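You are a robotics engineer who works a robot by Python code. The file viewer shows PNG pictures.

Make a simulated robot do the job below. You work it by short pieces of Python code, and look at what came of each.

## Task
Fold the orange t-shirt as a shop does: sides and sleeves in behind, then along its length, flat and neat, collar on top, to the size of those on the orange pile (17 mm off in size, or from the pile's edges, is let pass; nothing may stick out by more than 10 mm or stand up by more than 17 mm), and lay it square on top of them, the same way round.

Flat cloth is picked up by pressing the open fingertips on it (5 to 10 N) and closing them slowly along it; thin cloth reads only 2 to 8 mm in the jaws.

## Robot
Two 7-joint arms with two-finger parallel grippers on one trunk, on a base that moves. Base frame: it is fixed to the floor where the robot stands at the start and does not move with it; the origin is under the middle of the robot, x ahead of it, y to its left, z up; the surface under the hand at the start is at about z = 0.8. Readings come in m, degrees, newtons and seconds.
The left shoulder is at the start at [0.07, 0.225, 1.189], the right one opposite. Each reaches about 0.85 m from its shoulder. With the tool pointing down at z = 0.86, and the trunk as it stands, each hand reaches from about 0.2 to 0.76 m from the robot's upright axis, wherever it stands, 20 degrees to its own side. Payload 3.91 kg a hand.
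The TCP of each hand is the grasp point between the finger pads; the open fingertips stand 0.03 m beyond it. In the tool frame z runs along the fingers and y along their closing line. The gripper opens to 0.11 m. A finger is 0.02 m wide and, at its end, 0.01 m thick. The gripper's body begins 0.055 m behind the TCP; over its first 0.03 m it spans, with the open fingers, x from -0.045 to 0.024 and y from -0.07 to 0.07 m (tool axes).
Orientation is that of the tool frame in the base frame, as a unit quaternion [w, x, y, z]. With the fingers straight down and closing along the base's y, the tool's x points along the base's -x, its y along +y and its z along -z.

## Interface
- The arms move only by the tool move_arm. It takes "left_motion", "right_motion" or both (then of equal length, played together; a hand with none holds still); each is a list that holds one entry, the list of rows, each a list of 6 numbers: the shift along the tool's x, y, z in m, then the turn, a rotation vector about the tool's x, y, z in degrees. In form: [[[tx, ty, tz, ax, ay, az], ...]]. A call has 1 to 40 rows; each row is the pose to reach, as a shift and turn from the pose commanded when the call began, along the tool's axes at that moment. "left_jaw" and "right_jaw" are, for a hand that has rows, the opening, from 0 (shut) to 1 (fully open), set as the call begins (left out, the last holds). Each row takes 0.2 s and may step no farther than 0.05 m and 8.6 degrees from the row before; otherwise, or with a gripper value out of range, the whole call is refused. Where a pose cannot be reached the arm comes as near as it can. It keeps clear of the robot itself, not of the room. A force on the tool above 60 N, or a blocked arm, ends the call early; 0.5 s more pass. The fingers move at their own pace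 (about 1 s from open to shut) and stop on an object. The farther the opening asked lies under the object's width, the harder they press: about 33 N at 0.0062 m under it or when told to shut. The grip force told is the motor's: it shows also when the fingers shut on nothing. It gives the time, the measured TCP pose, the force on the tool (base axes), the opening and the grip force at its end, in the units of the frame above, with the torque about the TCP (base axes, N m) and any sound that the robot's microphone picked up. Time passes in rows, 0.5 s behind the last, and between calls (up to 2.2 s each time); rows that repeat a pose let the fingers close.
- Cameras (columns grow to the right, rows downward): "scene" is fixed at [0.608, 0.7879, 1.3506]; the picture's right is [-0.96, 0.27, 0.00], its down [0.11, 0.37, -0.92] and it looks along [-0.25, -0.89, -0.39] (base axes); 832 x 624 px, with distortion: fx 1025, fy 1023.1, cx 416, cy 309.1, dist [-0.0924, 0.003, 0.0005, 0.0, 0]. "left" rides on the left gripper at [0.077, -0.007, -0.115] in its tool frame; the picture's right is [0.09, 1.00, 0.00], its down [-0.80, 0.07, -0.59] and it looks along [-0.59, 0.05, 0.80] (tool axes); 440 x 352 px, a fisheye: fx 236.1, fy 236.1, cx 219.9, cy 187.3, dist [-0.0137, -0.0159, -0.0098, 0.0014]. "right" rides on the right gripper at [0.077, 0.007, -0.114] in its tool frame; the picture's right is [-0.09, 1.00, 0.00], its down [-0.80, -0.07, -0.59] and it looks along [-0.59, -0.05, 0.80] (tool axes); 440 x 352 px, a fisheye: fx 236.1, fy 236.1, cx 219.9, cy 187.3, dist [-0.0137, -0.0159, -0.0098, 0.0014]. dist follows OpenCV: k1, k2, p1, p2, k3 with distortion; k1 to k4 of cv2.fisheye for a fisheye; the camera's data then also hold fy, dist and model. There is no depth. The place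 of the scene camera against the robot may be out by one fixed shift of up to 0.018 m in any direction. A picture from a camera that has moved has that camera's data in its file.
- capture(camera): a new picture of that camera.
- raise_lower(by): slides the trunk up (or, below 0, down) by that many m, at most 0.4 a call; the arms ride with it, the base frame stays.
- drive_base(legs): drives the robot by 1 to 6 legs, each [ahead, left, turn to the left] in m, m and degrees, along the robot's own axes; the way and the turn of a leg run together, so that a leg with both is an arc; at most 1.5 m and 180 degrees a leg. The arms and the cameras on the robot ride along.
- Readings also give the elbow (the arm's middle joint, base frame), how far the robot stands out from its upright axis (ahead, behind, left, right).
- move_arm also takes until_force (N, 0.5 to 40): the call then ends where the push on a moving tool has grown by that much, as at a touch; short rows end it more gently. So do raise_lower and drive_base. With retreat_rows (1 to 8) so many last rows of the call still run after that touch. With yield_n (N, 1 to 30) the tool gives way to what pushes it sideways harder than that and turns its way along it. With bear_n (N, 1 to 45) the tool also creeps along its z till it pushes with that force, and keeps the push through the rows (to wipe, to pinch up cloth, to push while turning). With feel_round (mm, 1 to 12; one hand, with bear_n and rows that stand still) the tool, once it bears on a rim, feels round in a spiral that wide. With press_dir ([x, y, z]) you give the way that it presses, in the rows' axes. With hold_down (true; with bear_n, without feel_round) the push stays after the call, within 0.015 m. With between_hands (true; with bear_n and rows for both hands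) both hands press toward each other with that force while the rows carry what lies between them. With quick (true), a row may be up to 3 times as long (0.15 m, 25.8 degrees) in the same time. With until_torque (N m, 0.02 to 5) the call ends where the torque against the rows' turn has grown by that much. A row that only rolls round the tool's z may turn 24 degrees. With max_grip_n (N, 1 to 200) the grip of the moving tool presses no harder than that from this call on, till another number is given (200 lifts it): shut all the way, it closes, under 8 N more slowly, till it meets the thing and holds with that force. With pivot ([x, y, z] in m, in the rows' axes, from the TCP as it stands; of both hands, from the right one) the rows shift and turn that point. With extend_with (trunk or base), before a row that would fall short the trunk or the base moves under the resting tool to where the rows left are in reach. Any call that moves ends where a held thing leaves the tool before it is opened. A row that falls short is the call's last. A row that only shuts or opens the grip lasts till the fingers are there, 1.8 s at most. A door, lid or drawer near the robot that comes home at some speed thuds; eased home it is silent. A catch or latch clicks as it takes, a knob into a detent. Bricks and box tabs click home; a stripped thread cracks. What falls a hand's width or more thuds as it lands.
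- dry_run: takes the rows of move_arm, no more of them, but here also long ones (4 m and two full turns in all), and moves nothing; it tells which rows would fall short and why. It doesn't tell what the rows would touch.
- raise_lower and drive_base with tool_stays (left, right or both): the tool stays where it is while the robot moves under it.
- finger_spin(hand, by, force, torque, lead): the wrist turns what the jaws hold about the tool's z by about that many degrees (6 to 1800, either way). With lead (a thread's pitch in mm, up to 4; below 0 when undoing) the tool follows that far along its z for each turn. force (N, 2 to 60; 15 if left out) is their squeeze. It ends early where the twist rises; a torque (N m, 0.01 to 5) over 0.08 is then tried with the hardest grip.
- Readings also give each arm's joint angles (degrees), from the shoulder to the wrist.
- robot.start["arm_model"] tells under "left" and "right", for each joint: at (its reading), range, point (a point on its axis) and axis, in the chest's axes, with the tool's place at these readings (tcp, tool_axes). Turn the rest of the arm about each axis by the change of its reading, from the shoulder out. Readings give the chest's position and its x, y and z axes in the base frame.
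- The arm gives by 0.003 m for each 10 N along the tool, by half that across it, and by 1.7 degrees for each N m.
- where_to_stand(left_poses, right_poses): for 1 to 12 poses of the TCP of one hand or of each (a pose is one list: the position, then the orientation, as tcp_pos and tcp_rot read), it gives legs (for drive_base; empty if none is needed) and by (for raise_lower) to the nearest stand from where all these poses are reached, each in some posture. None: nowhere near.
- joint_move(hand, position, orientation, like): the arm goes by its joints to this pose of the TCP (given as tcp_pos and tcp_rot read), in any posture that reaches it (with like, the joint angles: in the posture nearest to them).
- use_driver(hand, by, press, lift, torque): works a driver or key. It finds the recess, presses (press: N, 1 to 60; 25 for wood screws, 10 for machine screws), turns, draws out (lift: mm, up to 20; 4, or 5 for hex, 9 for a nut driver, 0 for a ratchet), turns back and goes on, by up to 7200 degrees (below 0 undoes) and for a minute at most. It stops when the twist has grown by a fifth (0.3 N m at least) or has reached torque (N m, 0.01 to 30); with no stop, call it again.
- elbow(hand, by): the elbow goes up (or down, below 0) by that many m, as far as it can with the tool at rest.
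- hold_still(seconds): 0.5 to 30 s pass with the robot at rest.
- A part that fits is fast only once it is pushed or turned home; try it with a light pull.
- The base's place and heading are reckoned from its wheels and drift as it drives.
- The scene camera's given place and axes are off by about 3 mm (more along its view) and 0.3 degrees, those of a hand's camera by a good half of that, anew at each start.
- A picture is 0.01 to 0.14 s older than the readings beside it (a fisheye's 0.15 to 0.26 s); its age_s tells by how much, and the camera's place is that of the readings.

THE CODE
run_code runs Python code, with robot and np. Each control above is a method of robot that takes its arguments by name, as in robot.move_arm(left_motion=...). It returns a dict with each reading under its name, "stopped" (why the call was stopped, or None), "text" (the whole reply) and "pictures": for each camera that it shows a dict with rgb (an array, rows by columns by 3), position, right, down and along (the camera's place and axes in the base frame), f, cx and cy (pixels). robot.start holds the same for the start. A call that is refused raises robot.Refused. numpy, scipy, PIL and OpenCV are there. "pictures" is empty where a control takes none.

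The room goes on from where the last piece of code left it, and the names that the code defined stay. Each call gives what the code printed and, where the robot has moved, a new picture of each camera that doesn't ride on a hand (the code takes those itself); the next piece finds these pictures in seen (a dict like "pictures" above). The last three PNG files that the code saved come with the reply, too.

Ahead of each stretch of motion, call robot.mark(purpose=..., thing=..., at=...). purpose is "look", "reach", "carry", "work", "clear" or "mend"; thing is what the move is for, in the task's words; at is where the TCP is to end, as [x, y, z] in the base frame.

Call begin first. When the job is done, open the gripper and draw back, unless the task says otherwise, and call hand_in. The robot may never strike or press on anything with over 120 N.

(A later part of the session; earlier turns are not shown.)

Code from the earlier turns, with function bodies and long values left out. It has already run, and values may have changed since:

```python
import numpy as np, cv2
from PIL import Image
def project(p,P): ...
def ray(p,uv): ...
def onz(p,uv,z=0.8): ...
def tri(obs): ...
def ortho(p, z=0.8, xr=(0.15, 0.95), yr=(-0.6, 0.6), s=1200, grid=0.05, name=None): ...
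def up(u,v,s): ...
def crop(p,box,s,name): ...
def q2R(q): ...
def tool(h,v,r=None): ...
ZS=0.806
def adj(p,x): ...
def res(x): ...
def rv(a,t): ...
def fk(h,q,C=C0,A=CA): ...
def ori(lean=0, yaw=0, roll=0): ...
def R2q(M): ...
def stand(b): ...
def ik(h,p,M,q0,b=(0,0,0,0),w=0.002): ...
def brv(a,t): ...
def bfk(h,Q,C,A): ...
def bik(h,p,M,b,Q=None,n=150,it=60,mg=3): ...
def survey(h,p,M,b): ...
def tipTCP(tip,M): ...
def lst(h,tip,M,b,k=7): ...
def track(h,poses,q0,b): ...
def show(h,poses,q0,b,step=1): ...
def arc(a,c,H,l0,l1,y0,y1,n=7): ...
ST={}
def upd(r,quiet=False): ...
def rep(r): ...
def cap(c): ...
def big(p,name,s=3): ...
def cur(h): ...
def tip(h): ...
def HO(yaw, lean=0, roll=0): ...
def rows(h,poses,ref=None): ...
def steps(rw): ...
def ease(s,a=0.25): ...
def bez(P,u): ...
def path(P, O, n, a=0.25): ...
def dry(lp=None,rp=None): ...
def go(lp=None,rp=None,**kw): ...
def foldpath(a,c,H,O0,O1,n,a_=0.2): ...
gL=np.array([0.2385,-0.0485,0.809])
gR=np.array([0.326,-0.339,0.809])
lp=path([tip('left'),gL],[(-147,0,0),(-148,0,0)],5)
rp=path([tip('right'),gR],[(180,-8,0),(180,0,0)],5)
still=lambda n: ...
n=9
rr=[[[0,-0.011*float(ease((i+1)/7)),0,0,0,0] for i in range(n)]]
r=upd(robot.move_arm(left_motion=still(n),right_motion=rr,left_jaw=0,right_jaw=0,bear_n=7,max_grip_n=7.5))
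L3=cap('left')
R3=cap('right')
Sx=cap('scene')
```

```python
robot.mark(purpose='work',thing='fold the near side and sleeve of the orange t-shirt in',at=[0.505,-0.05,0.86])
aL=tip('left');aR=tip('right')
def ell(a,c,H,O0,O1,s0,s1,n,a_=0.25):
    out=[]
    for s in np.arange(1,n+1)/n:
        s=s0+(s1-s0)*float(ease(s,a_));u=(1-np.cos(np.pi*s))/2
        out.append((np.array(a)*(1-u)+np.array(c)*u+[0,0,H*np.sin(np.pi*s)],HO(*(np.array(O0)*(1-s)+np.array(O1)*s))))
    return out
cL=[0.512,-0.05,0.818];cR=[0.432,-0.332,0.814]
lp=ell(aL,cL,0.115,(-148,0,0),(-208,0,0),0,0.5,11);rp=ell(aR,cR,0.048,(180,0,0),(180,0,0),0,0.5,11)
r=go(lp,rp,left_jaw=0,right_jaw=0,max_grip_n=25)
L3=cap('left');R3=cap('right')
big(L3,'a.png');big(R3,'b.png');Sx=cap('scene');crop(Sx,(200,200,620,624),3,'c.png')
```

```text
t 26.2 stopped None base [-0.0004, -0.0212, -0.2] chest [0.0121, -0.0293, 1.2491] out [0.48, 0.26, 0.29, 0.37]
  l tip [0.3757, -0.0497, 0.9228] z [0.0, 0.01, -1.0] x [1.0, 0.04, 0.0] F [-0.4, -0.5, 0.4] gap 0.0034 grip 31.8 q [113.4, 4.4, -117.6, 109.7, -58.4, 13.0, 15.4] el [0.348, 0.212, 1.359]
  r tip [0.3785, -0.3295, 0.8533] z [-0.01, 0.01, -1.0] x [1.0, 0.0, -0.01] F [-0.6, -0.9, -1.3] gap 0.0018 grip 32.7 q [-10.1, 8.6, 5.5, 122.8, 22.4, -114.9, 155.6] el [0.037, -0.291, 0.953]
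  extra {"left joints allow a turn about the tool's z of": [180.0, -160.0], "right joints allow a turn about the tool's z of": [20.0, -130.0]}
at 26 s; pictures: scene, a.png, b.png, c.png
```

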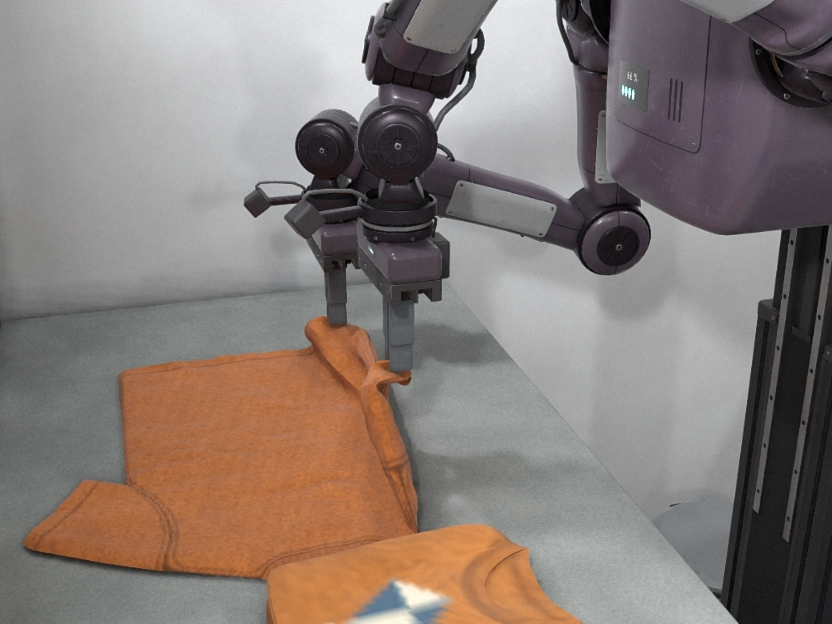

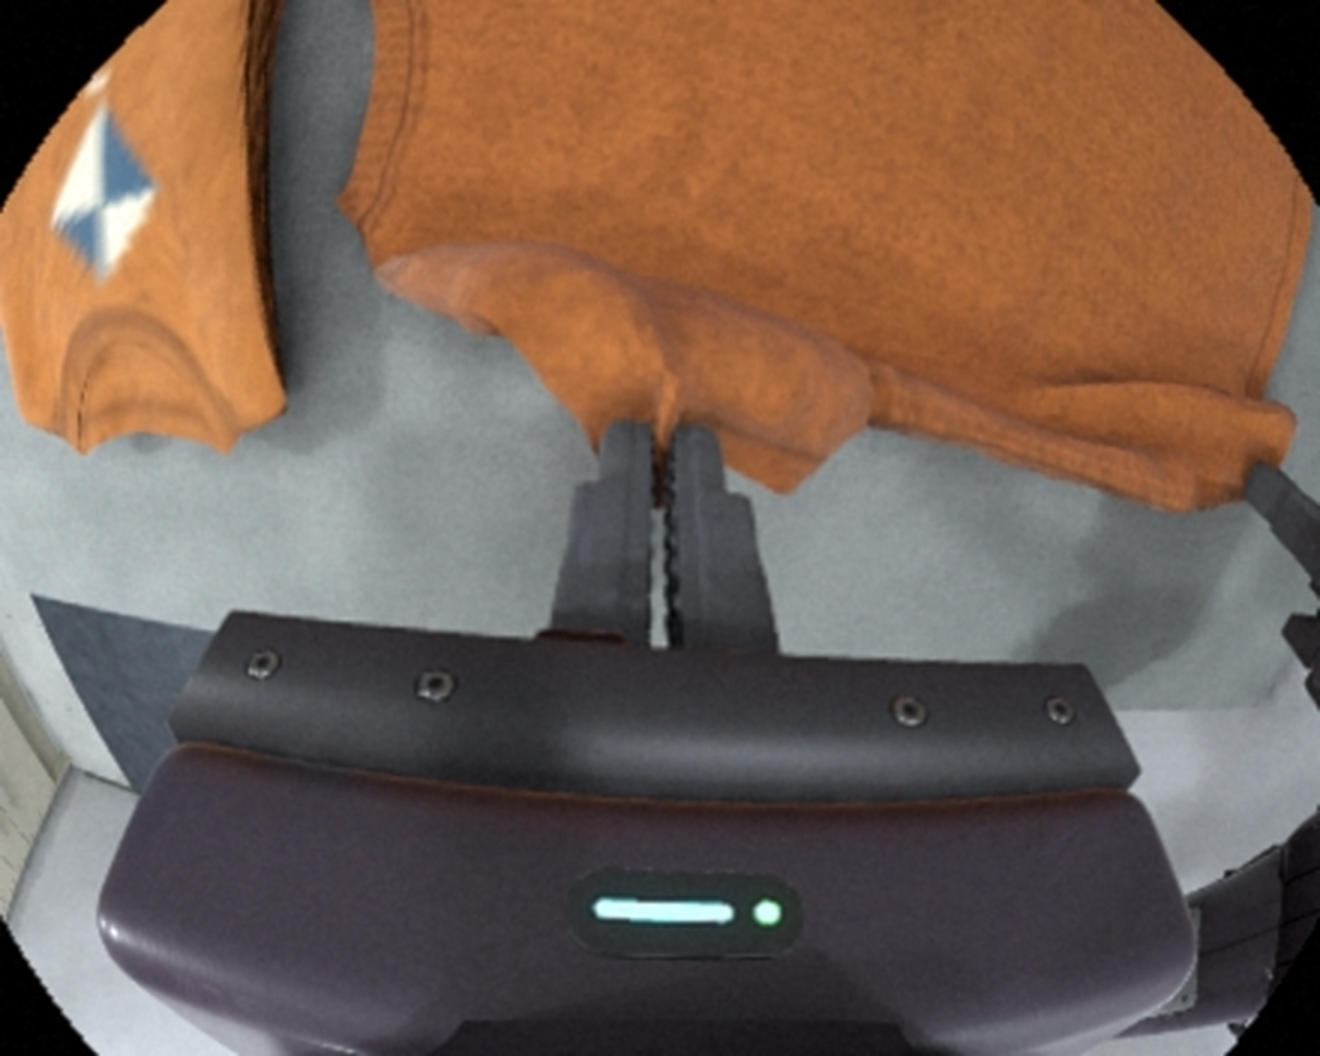

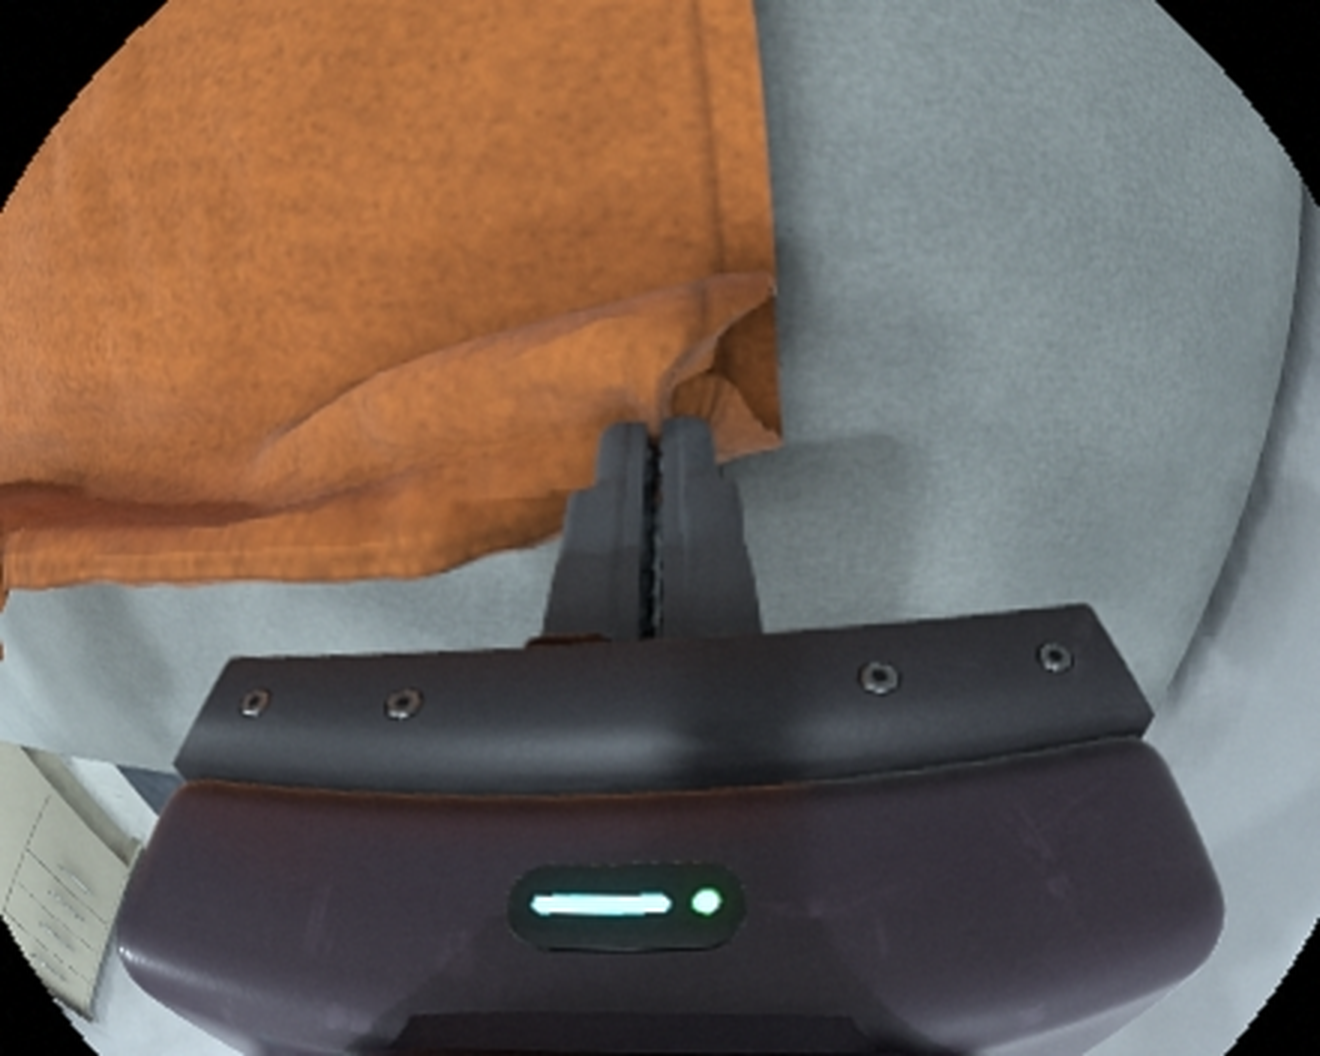

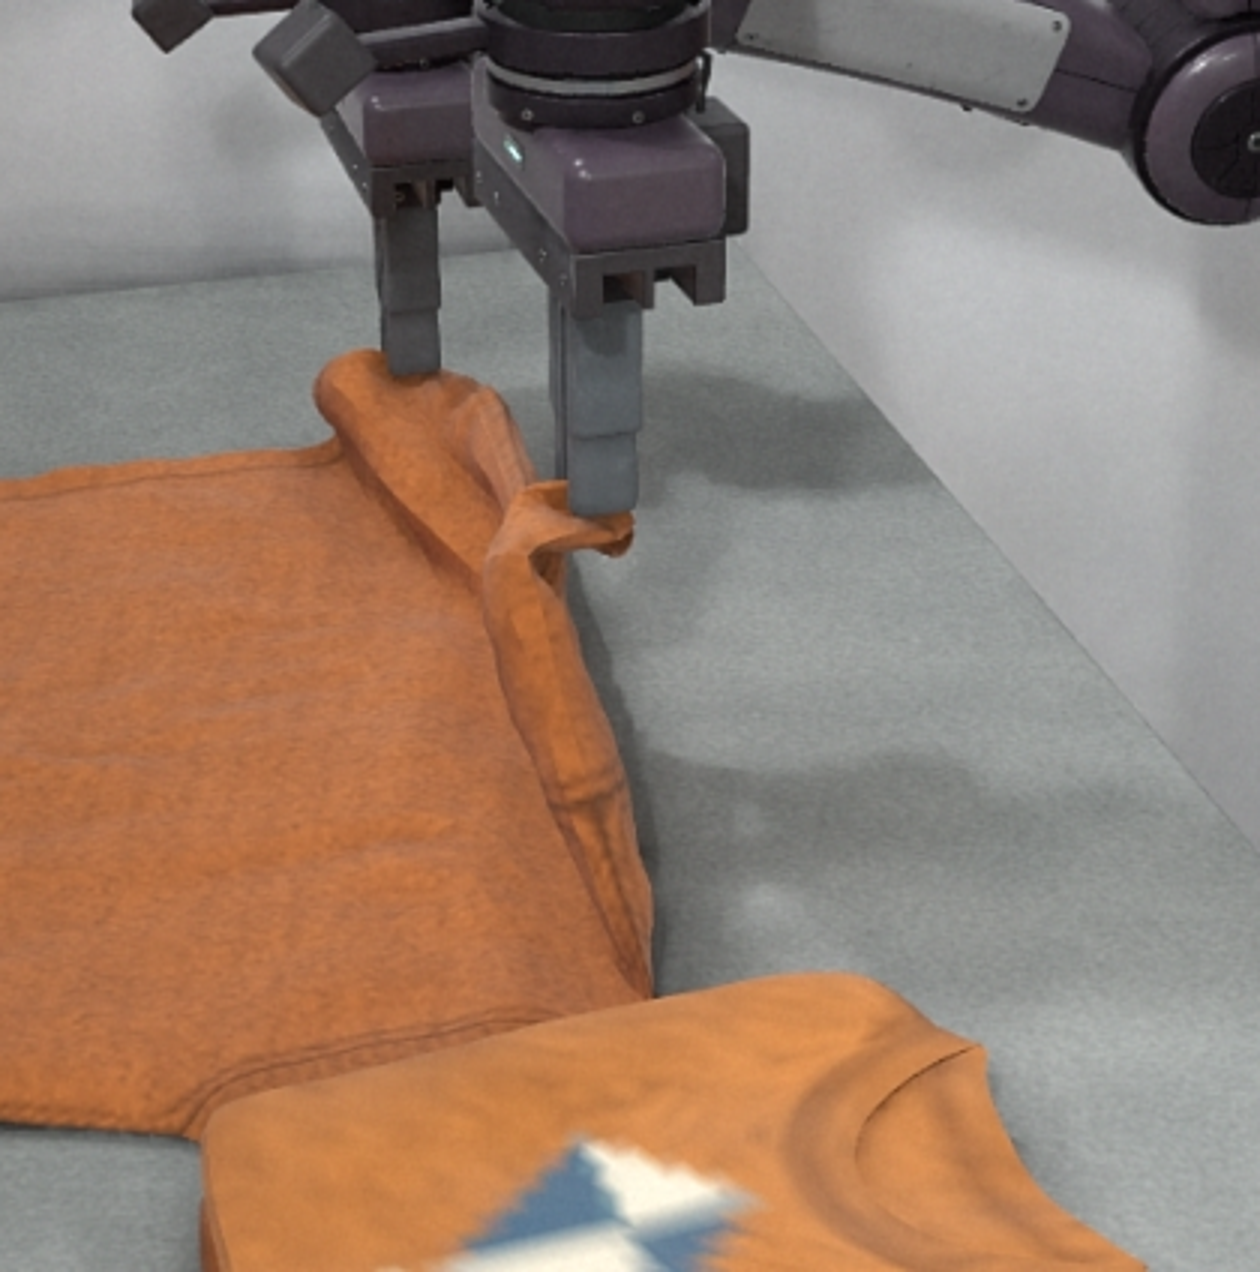

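```python
qL=ST['left_joint angles'];qR=ST['right_joint angles']
def ptrack(h,poses,q0,b):
    return track(h,[(tipTCP(t,M),M) for t,M in poses],q0,b)
for b in[(0,-0.02,0,0.06),(0.08,-0.08,0,0.12),(0.08,-0.08,0,0.18),(0.10,-0.10,0,0.15),(0.10,-0.10,0,0.2),(0.12,-0.10,0,0.2),(0.12,-0.10,0,0.24)]:
    s=''
    for h,q0,t1,y0,y1 in[('right',qR,[0.445,-0.332,0.825],180,180),('left',qL,[0.515,-0.05,0.825],-178,-195)]:
        best=None
        for l in range(0,70,5):
            ps=[(tip(h),HO(y0))]*3+path([tip(h),t1],[(y0,0,0),(y1,l,0)],8)
            tr=ptrack(h,ps,q0,b)
            if max(e for q,e in tr[2:])<0.002: best=(l,tr[-1][0].astype(int).tolist(),tr[2][0].astype(int).tolist())
        s+=f' {h} {best}'
    print(b,s)
print('column',[np.round(Sx['position']+ray(Sx,(u,v))[0]*((y-Sx['position'][1])/ray(Sx,(u,v))[0][1]),3) for u,v,y in[(733,500,-0.1),(733,500,-0.07),(757,500,-0.06),(787,520,0.02)]])
```

```text
(0, -0.02, 0, 0.06)  right None left (5, [96, -16, -140, 54, -49, 37, -25], [112, 1, -118, 102, -58, 17, 11])
(0.08, -0.08, 0, 0.12)  right (10, [-5, 6, -2, 103, 21, -110, 161], [-25, 5, 0, 126, 24, -102, 159]) left (25, [81, -17, -143, 40, -65, 49, -43], [107, 7, -123, 119, -54, 1, 19])
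(0.08, -0.08, 0, 0.18)  right (25, [5, 5, -4, 79, 20, -111, 161], [-25, 0, 0, 117, 24, -92, 155]) left (20, [73, -17, -143, 37, -59, 41, -40], [99, 3, -129, 113, -50, -4, 16])
(0.1, -0.1, 0, 0.15)  right (15, [-5, 5, -5, 99, 21, -109, 164], [-29, 4, -4, 124, 24, -95, 161]) left (25, [80, -13, -143, 49, -58, 44, -37], [103, 8, -127, 122, -52, -5, 19])
(0.1, -0.1, 0, 0.2)  right (30, [6, 4, -6, 74, 20, -111, 163], [-29, 0, -2, 116, 24, -87, 157]) left (20, [75, -12, -143, 46, -53, 36, -35], [96, 5, -133, 115, -48, -9, 15])
(0.12, -0.1, 0, 0.2)  right (30, [1, 3, -3, 79, 13, -112, 168], [-33, -1, -2, 119, 25, -85, 156]) left (25, [71, -14, -143, 40, -59, 40, -40], [96, 4, -132, 118, -49, -12, 18])
(0.12, -0.1, 0, 0.24)  right (55, [38, 0, -1, 6, 10, -101, 168], [-31, -5, 0, 111, 24, -79, 152]) left (20, [67, -13, -143, 40, -53, 33, -38], [90, 2, -136, 112, -45, -14, 15])
column [array([-0.049, -0.1  ,  0.666]), array([-0.027, -0.07 ,  0.689]), array([-0.052, -0.06 ,  0.691]), array([-0.033,  0.02 ,  0.72 ])]
at 26 s; pictures: none, as the robot has not moved
```

```python
lp=path([tip('left'),[0.43,-0.05,0.918],[0.462,-0.05,0.862]],[(-178,0,0),(-196,12,0)],8)
rp=path([tip('right'),[0.40,-0.331,0.856],[0.415,-0.333,0.846]],[(180,0,0),(180,0,0)],8)
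dry(lp,rp)
r=go(lp,rp)
def look(box=(150,200,570,624),s=3):
    global Lx,Rx,Sx
    Lx=cap('left');Rx=cap('right');Sx=cap('scene')
    Image.fromarray(np.hstack([cv2.resize(p['rgb'][:260],None,fx=2,fy=2,interpolation=cv2.INTER_CUBIC) for p in(Lx,Rx)])).save('a.png')
    crop(Sx,box,s,'b.png')
look()
ortho(Sx,z=0.808,xr=(0.25,0.76),yr=(-0.42,0.12),s=2000,name='c.png');
```

```text
steps L (np.float64(0.02), np.float64(3.6))
steps R (np.float64(0.007), np.float64(0.5))
every row is in reach
t 28.4 stopped None base [-0.0004, -0.0212, -0.2] chest [0.0127, -0.0296, 1.2466] out [0.59, 0.26, 0.28, 0.37]
  l tip [0.4618, -0.0504, 0.8622] z [-0.2, 0.06, -0.98] x [0.94, -0.27, -0.21] F [1.2, 0.9, 1.3] gap 0.0034 grip 31.3 q [102.4, -6.0, -127.7, 74.8, -59.3, 32.0, -25.0] el [0.361, 0.16, 1.298]
  r tip [0.4149, -0.3328, 0.8465] z [0.0, 0.01, -1.0] x [1.0, 0.0, 0.0] F [-0.3, 0.5, -1.5] gap 0.0018 grip 33.0 q [-3.5, 8.8, 4.7, 116.0, 22.2, -114.1, 155.4] el [0.071, -0.291, 0.949]
  extra {"left joints allow a turn about the tool's z of": [160.0, -210.0], "right joints allow a turn about the tool's z of": [30.0, -140.0]}
at 29 s; pictures: scene, a.png, b.png, c.png
```

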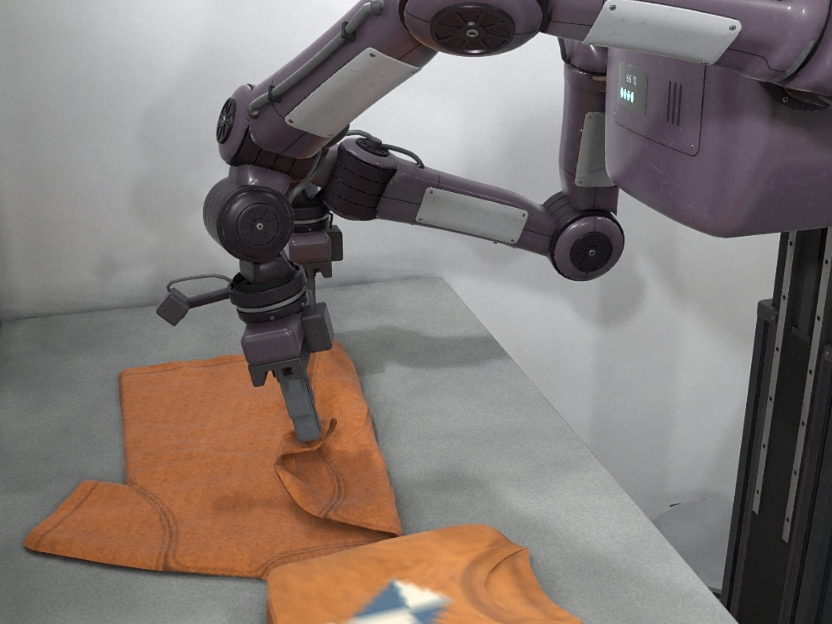

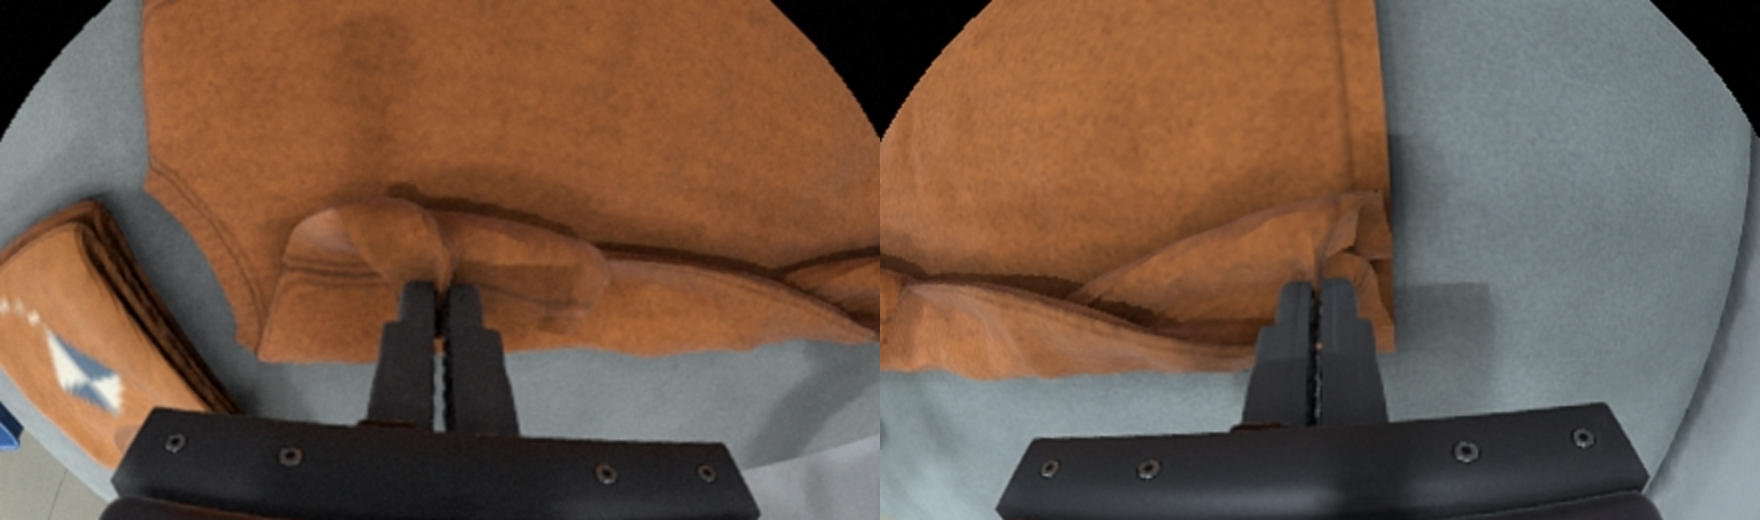

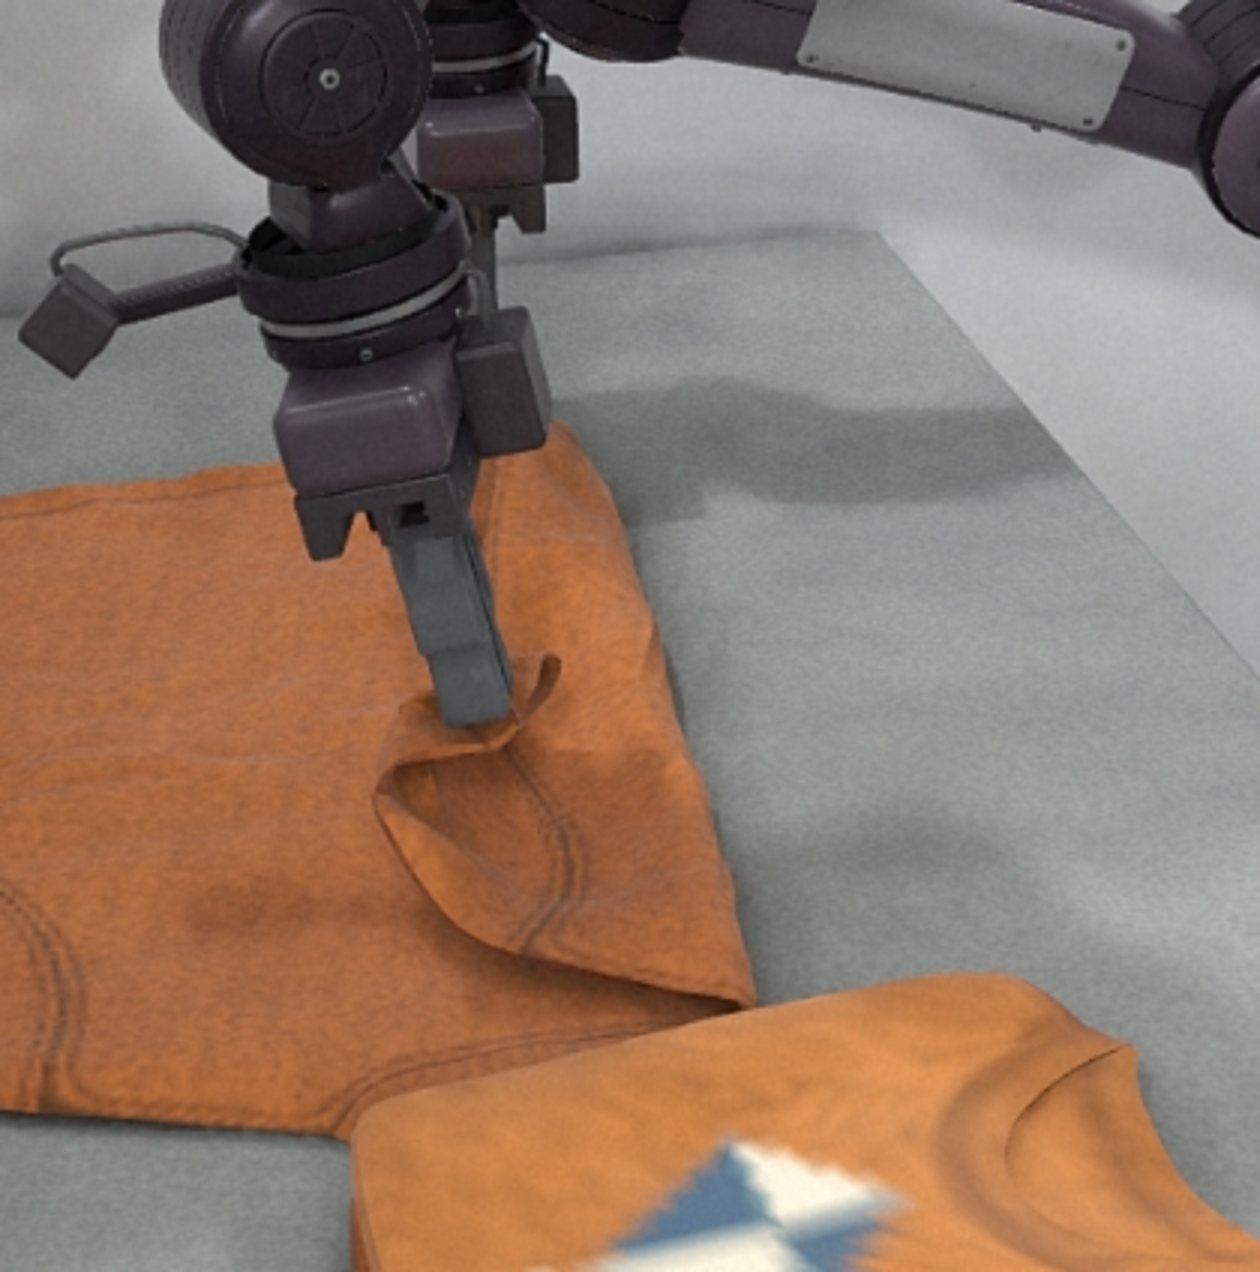

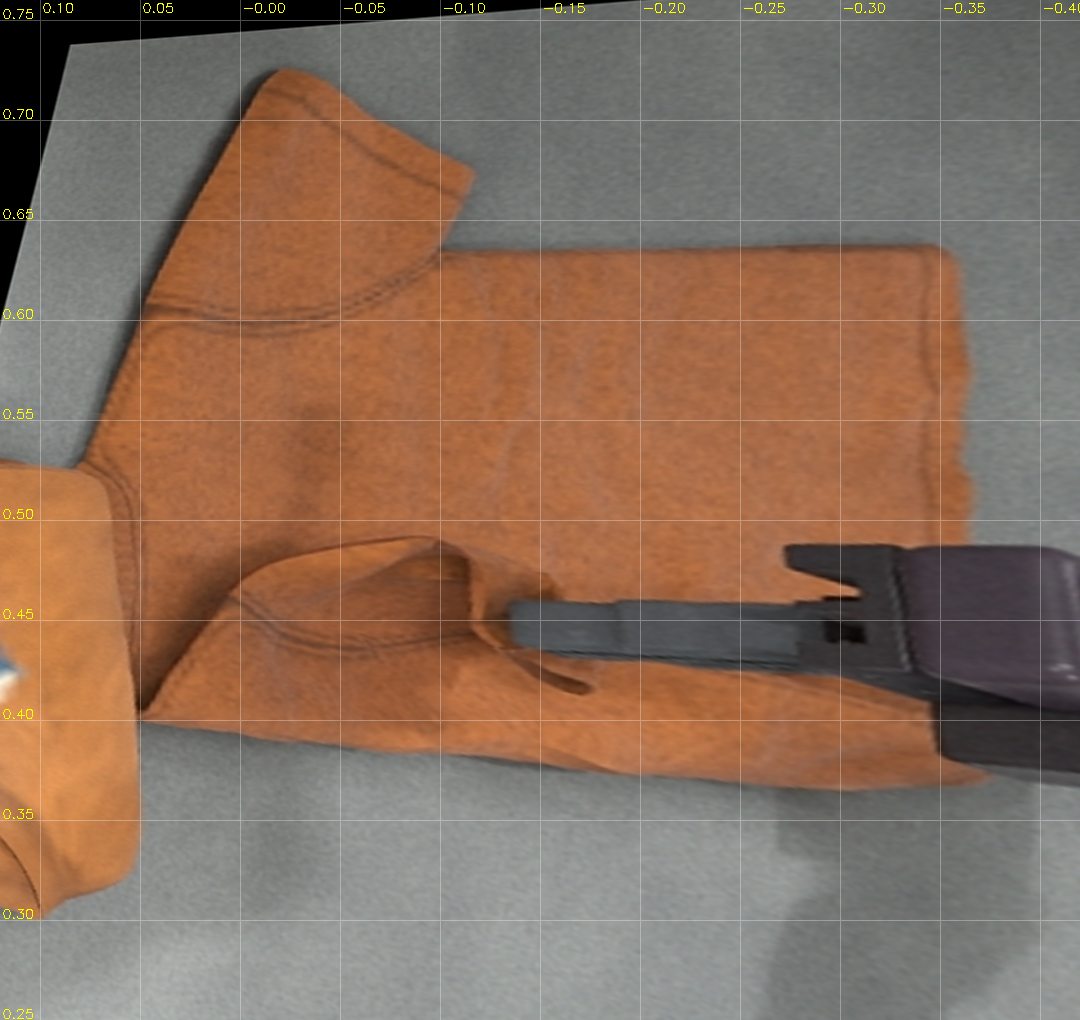

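```python
lp=path([tip('left'),[0.456,-0.028,0.858]],[(-196,12,0),(-190,15,0)],6)
rp=path([tip('right'),[0.442,-0.324,0.842]],[(180,0,0),(180,0,0)],6)
dry(lp,rp)
r=go(lp,rp)
look()
ortho(Sx,z=0.808,xr=(0.25,0.76),yr=(-0.42,0.12),s=2000,name='c.png');
```

```text
steps L (np.float64(0.005), np.float64(1.5))
steps R (np.float64(0.006), np.float64(0.3))
every row is in reach
t 30.4 stopped None base [-0.0004, -0.0212, -0.2] chest [0.0132, -0.0294, 1.2522] out [0.6, 0.26, 0.28, 0.36]
  l tip [0.4559, -0.0278, 0.8584] z [-0.26, 0.04, -0.96] x [0.95, -0.17, -0.26] F [0.7, 0.5, -0.3] gap 0.0034 grip 31.4 q [98.3, -1.3, -124.4, 73.9, -64.4, 30.6, -25.1] el [0.367, 0.183, 1.283]
  r tip [0.4427, -0.3242, 0.8409] z [0.01, -0.01, -1.0] x [1.0, 0.0, 0.01] F [-1.8, -0.7, -1.9] gap 0.0018 grip 32.7 q [0.6, 8.8, 2.0, 110.2, 22.4, -111.7, 157.1] el [0.092, -0.29, 0.955]
  extra {"left joints allow a turn about the tool's z of": [160.0, -210.0], "right joints allow a turn about the tool's z of": [30.0, -140.0]}
at 30 s; pictures: scene, a.png, b.png, c.png
```

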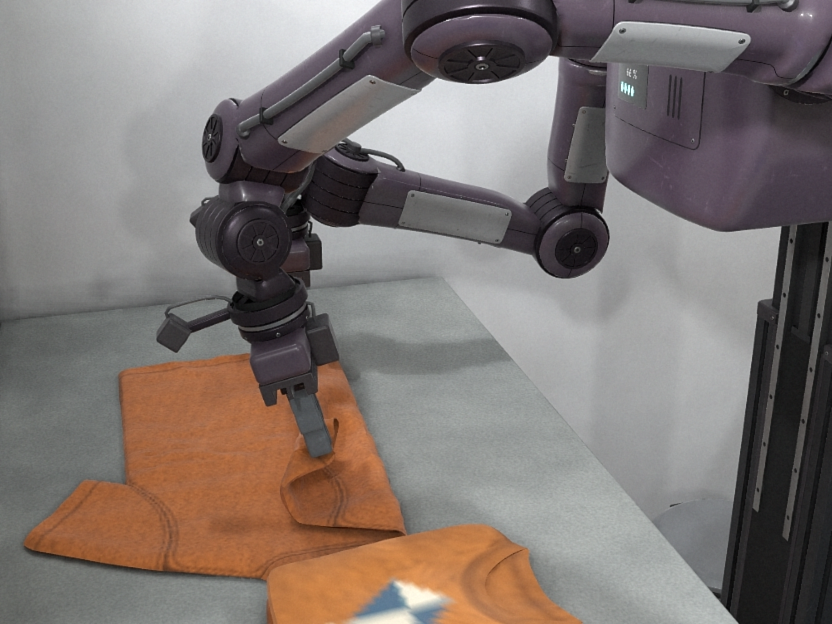

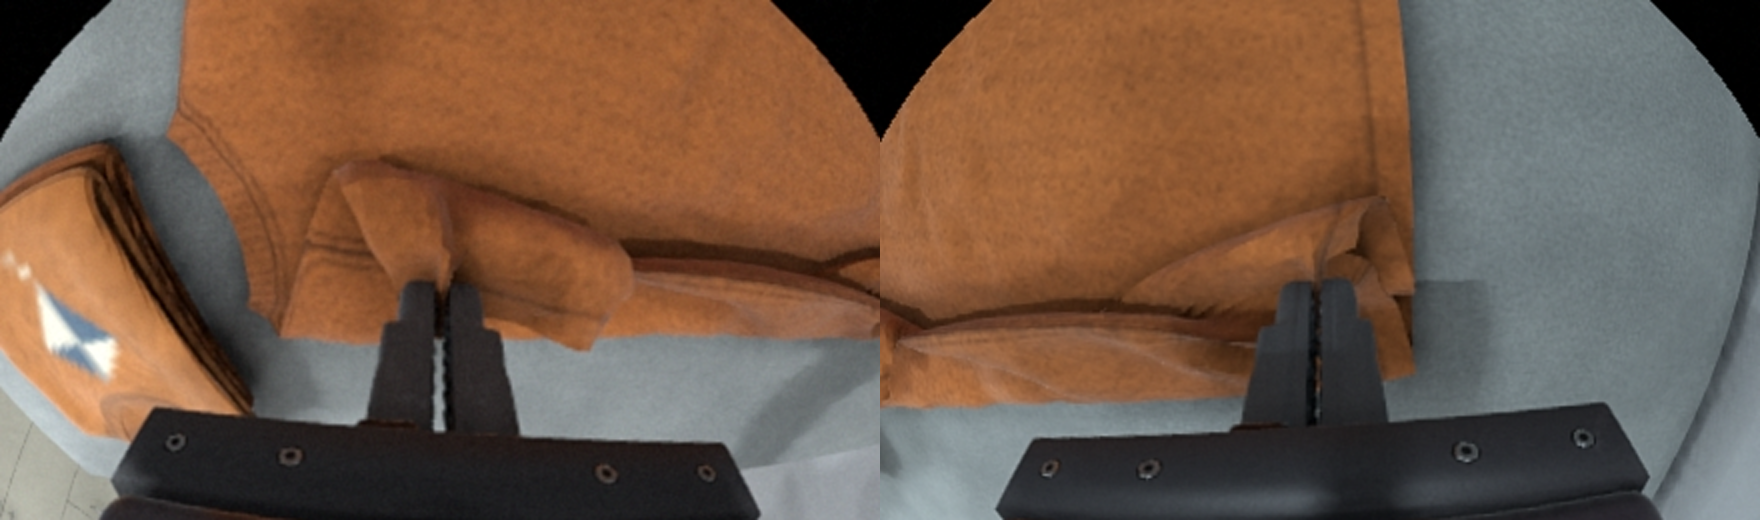

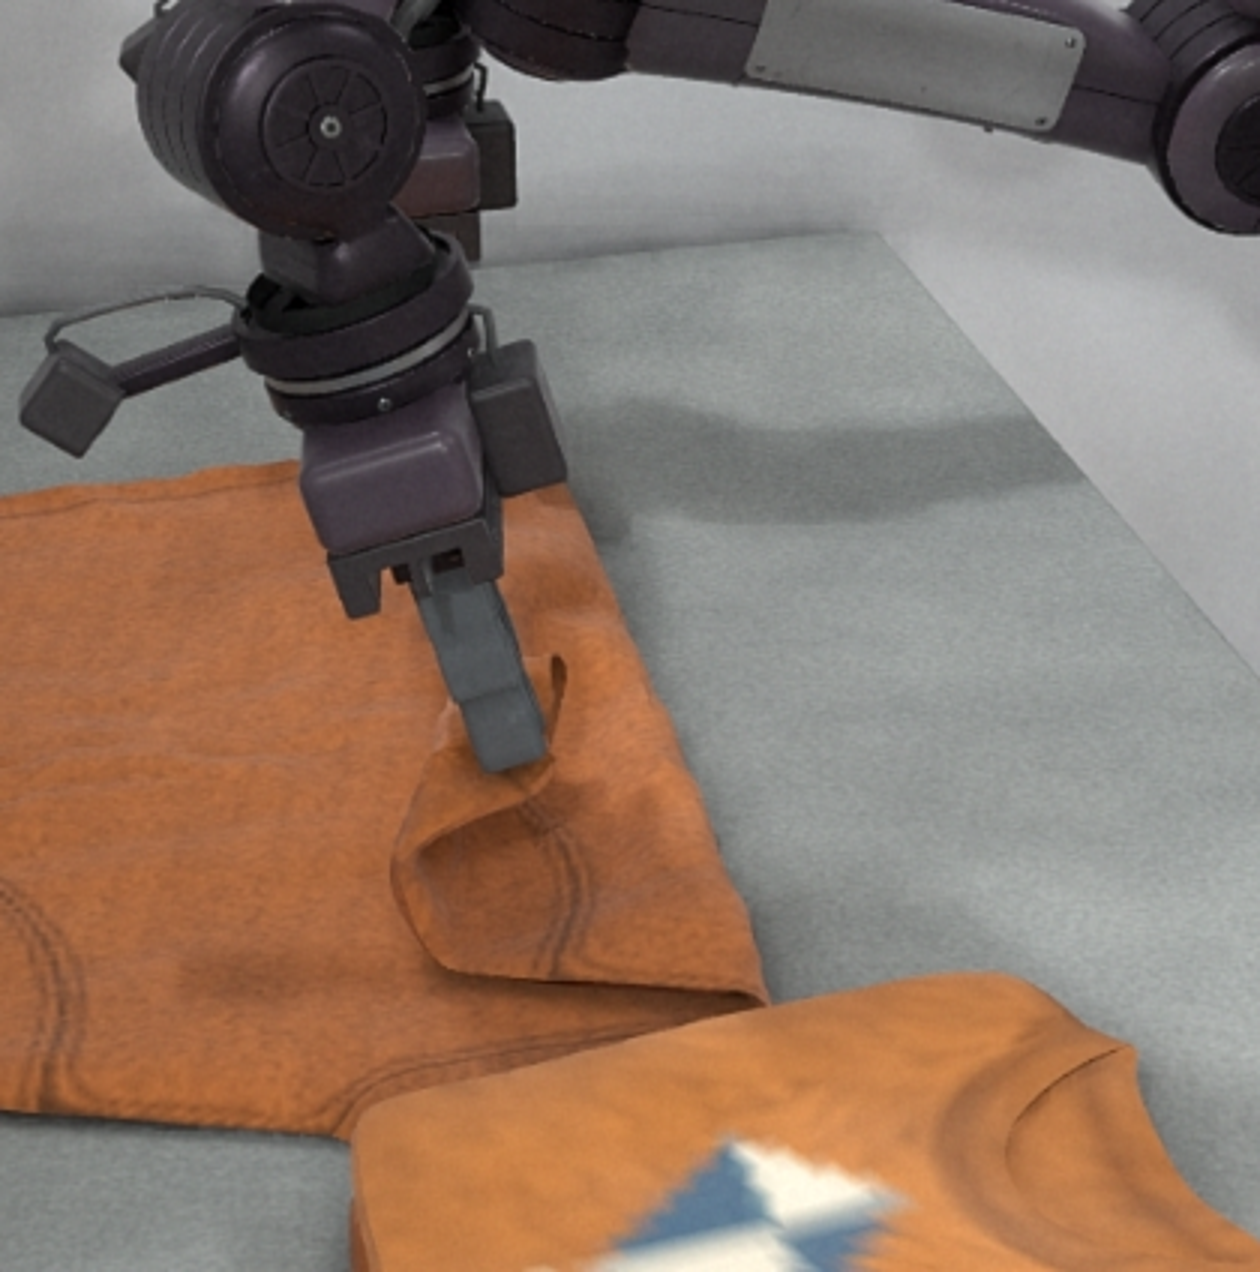

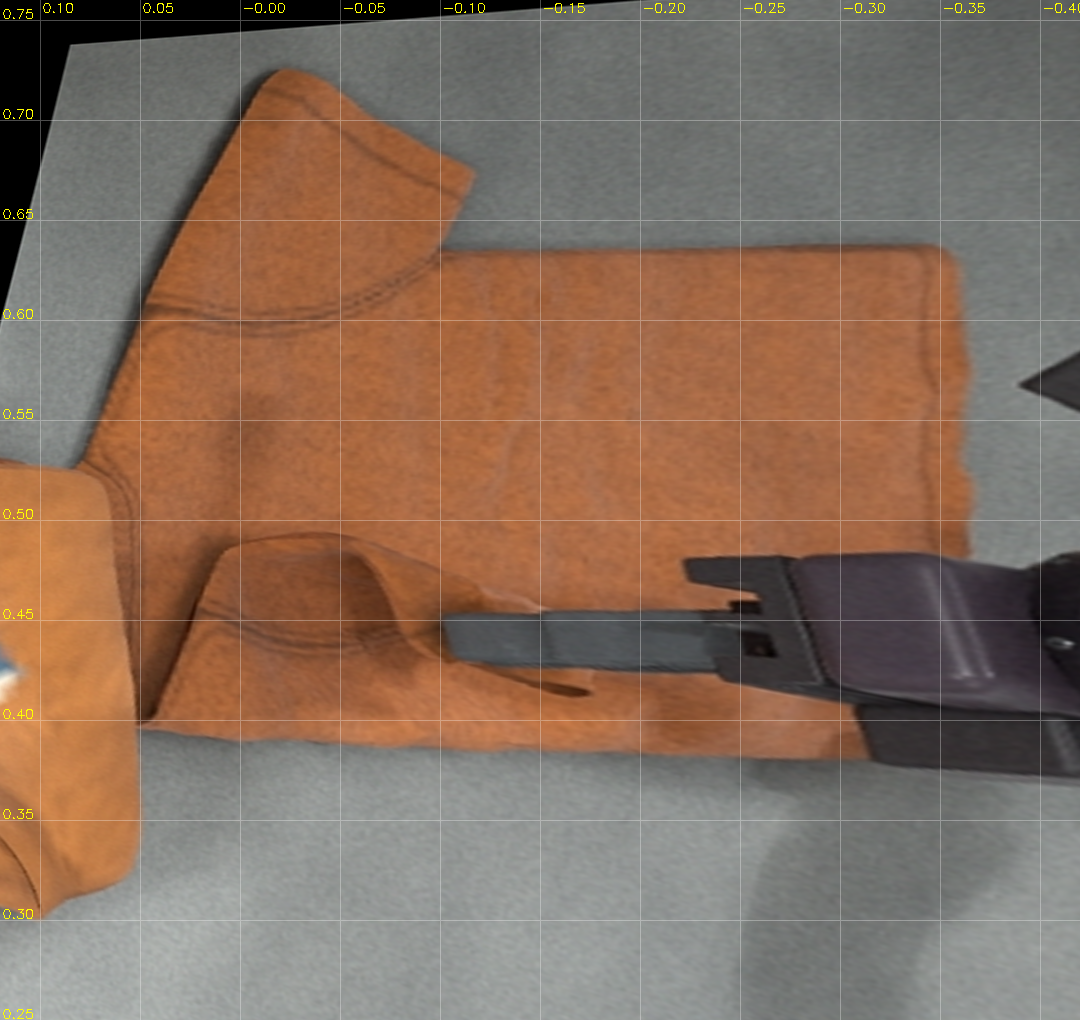

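```python
qL=ST['left_joint angles'];qR=ST['right_joint angles']
for b in[(0.10,-0.09,0,0.06),(0.12,-0.10,0,0.06),(0.12,-0.10,0,0.12),(0.14,-0.10,0,0.12),(0.14,-0.10,0,0.18)]:
    s=''
    for h,q0,t1,y0,y1,l0 in[('right',qR,[0.445,-0.326,0.84],180,180,0),('left',qL,[0.475,-0.032,0.865],-190,-190,15)]:
        best=None
        for l in range(0,85,5):
            ps=[(tip(h),HO(y0,l0))]*3+path([tip(h),t1],[(y0,l0,0),(y1,l,0)],8)
            tr=ptrack(h,ps,q0,b)
            if max(e for q,e in tr[2:])<0.002: best=(l,tr[-1][0].astype(int).tolist(),tr[2][0].astype(int).tolist())
        s+=f' {h} {best}'
    print(b,s)
    for h,q0,t1,y0,y1 in[('left',qL,[0.70,-0.035,0.803],-190,-103),('right',qR,[0.628,-0.335,0.803],180,90)]:
        ps=path([tip(h),t1],[(y0,0,0),(y1,0,0)],10);tr=ptrack(h,ps,q0,b);print('    far',h,tr[-1][0].astype(int).tolist(),round(tr[-1][1],4))
```

```text
(0.1, -0.09, 0, 0.06)  right (0, [-14, 5, -1, 125, 14, -112, 169], [-14, 5, -1, 125, 15, -112, 169]) left (40, [93, -10, -138, 59, -77, 60, -44], [99, 12, -121, 98, -64, 19, -16])
    far left [81, -5, -121, 29, -66, 22, 29] 0.0
    far right [29, 5, 0, 64, 81, -112, 169] 0.0896
(0.12, -0.1, 0, 0.06)  right (0, [-17, 8, -5, 128, 19, -112, 169], [-17, 9, -5, 129, 20, -112, 169]) left (45, [92, -11, -141, 59, -78, 65, -46], [99, 15, -121, 103, -64, 17, -14])
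    far left [84, 2, -117, 45, -65, 15, 34] 0.0
    far right [23, 4, 1, 72, 81, -112, 169] 0.0944
(0.12, -0.1, 0, 0.12)  right (10, [-12, 6, -4, 113, 16, -112, 169], [-20, 7, -6, 121, 25, -101, 163]) left (40, [86, -8, -138, 58, -72, 54, -40], [92, 12, -125, 97, -59, 13, -16])
    far left [75, -4, -120, 29, -61, 17, 28] 0.0
    far right [27, -20, 28, 72, 81, -59, 169] 0.0455
(0.14, -0.1, 0, 0.12)  right (10, [-16, 8, -7, 116, 23, -111, 165], [-24, 7, -6, 124, 25, -100, 163]) left (45, [84, -11, -141, 56, -73, 60, -43], [92, 13, -125, 101, -59, 10, -14])
    far left [77, 2, -117, 42, -61, 11, 33] 0.0
    far right [8, -3, -8, 79, 81, -90, 168] 0.0735
(0.14, -0.1, 0, 0.18)  right (20, [-9, 6, -7, 99, 23, -111, 163], [-24, 1, -4, 114, 26, -90, 158]) left (40, [77, -10, -141, 52, -67, 51, -39], [84, 9, -129, 92, -55, 8, -17])
    far left [66, -9, -122, 18, -57, 17, 26] 0.0
    far right [29, -20, 30, 63, 81, -61, 168] 0.0178
at 30 s; pictures: none, as the robot has not moved
```

```python
robot.mark(purpose='clear',thing='near hem corner of the orange t-shirt',at=[0.47,-0.33,0.92])
t0=tip('right')
rp=[(t0,HO(180))]*4+path([t0,t0+[0.015,0,0.02],[0.475,-0.33,0.885]],[(180,0,0),(200,-10,0)],6)
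dry(None,rp)
r=go(None,rp,right_jaw=0.33)
look()
big(Rx,'c.png')
```

```text
steps R (np.float64(0.012), np.float64(5.0))
every row is in reach
t 32.9 stopped None base [-0.0004, -0.0212, -0.2] chest [0.0132, -0.0294, 1.2522] out [0.6, 0.26, 0.28, 0.38]
  l tip [0.4559, -0.0276, 0.858] z [-0.26, 0.04, -0.97] x [0.95, -0.16, -0.26] F [0.9, 1.2, -0.8] gap 0.0034 grip 31.2 q [98.2, -1.1, -124.2, 74.0, -64.4, 30.4, -24.7] el [0.367, 0.184, 1.283]
  r tip [0.4749, -0.3293, 0.8855] z [0.16, 0.06, -0.99] x [0.93, 0.34, 0.17] F [-1.1, 0.2, -1.5] gap 0.0368 grip 0.0 q [4.8, 2.0, 10.1, 113.7, 16.6, -110.5, 134.5] el [0.114, -0.258, 0.955]
  extra {"right joints allow a turn about the tool's z of": [60.0, -90.0]}
at 33 s; pictures: scene, a.png, b.png, c.png
```

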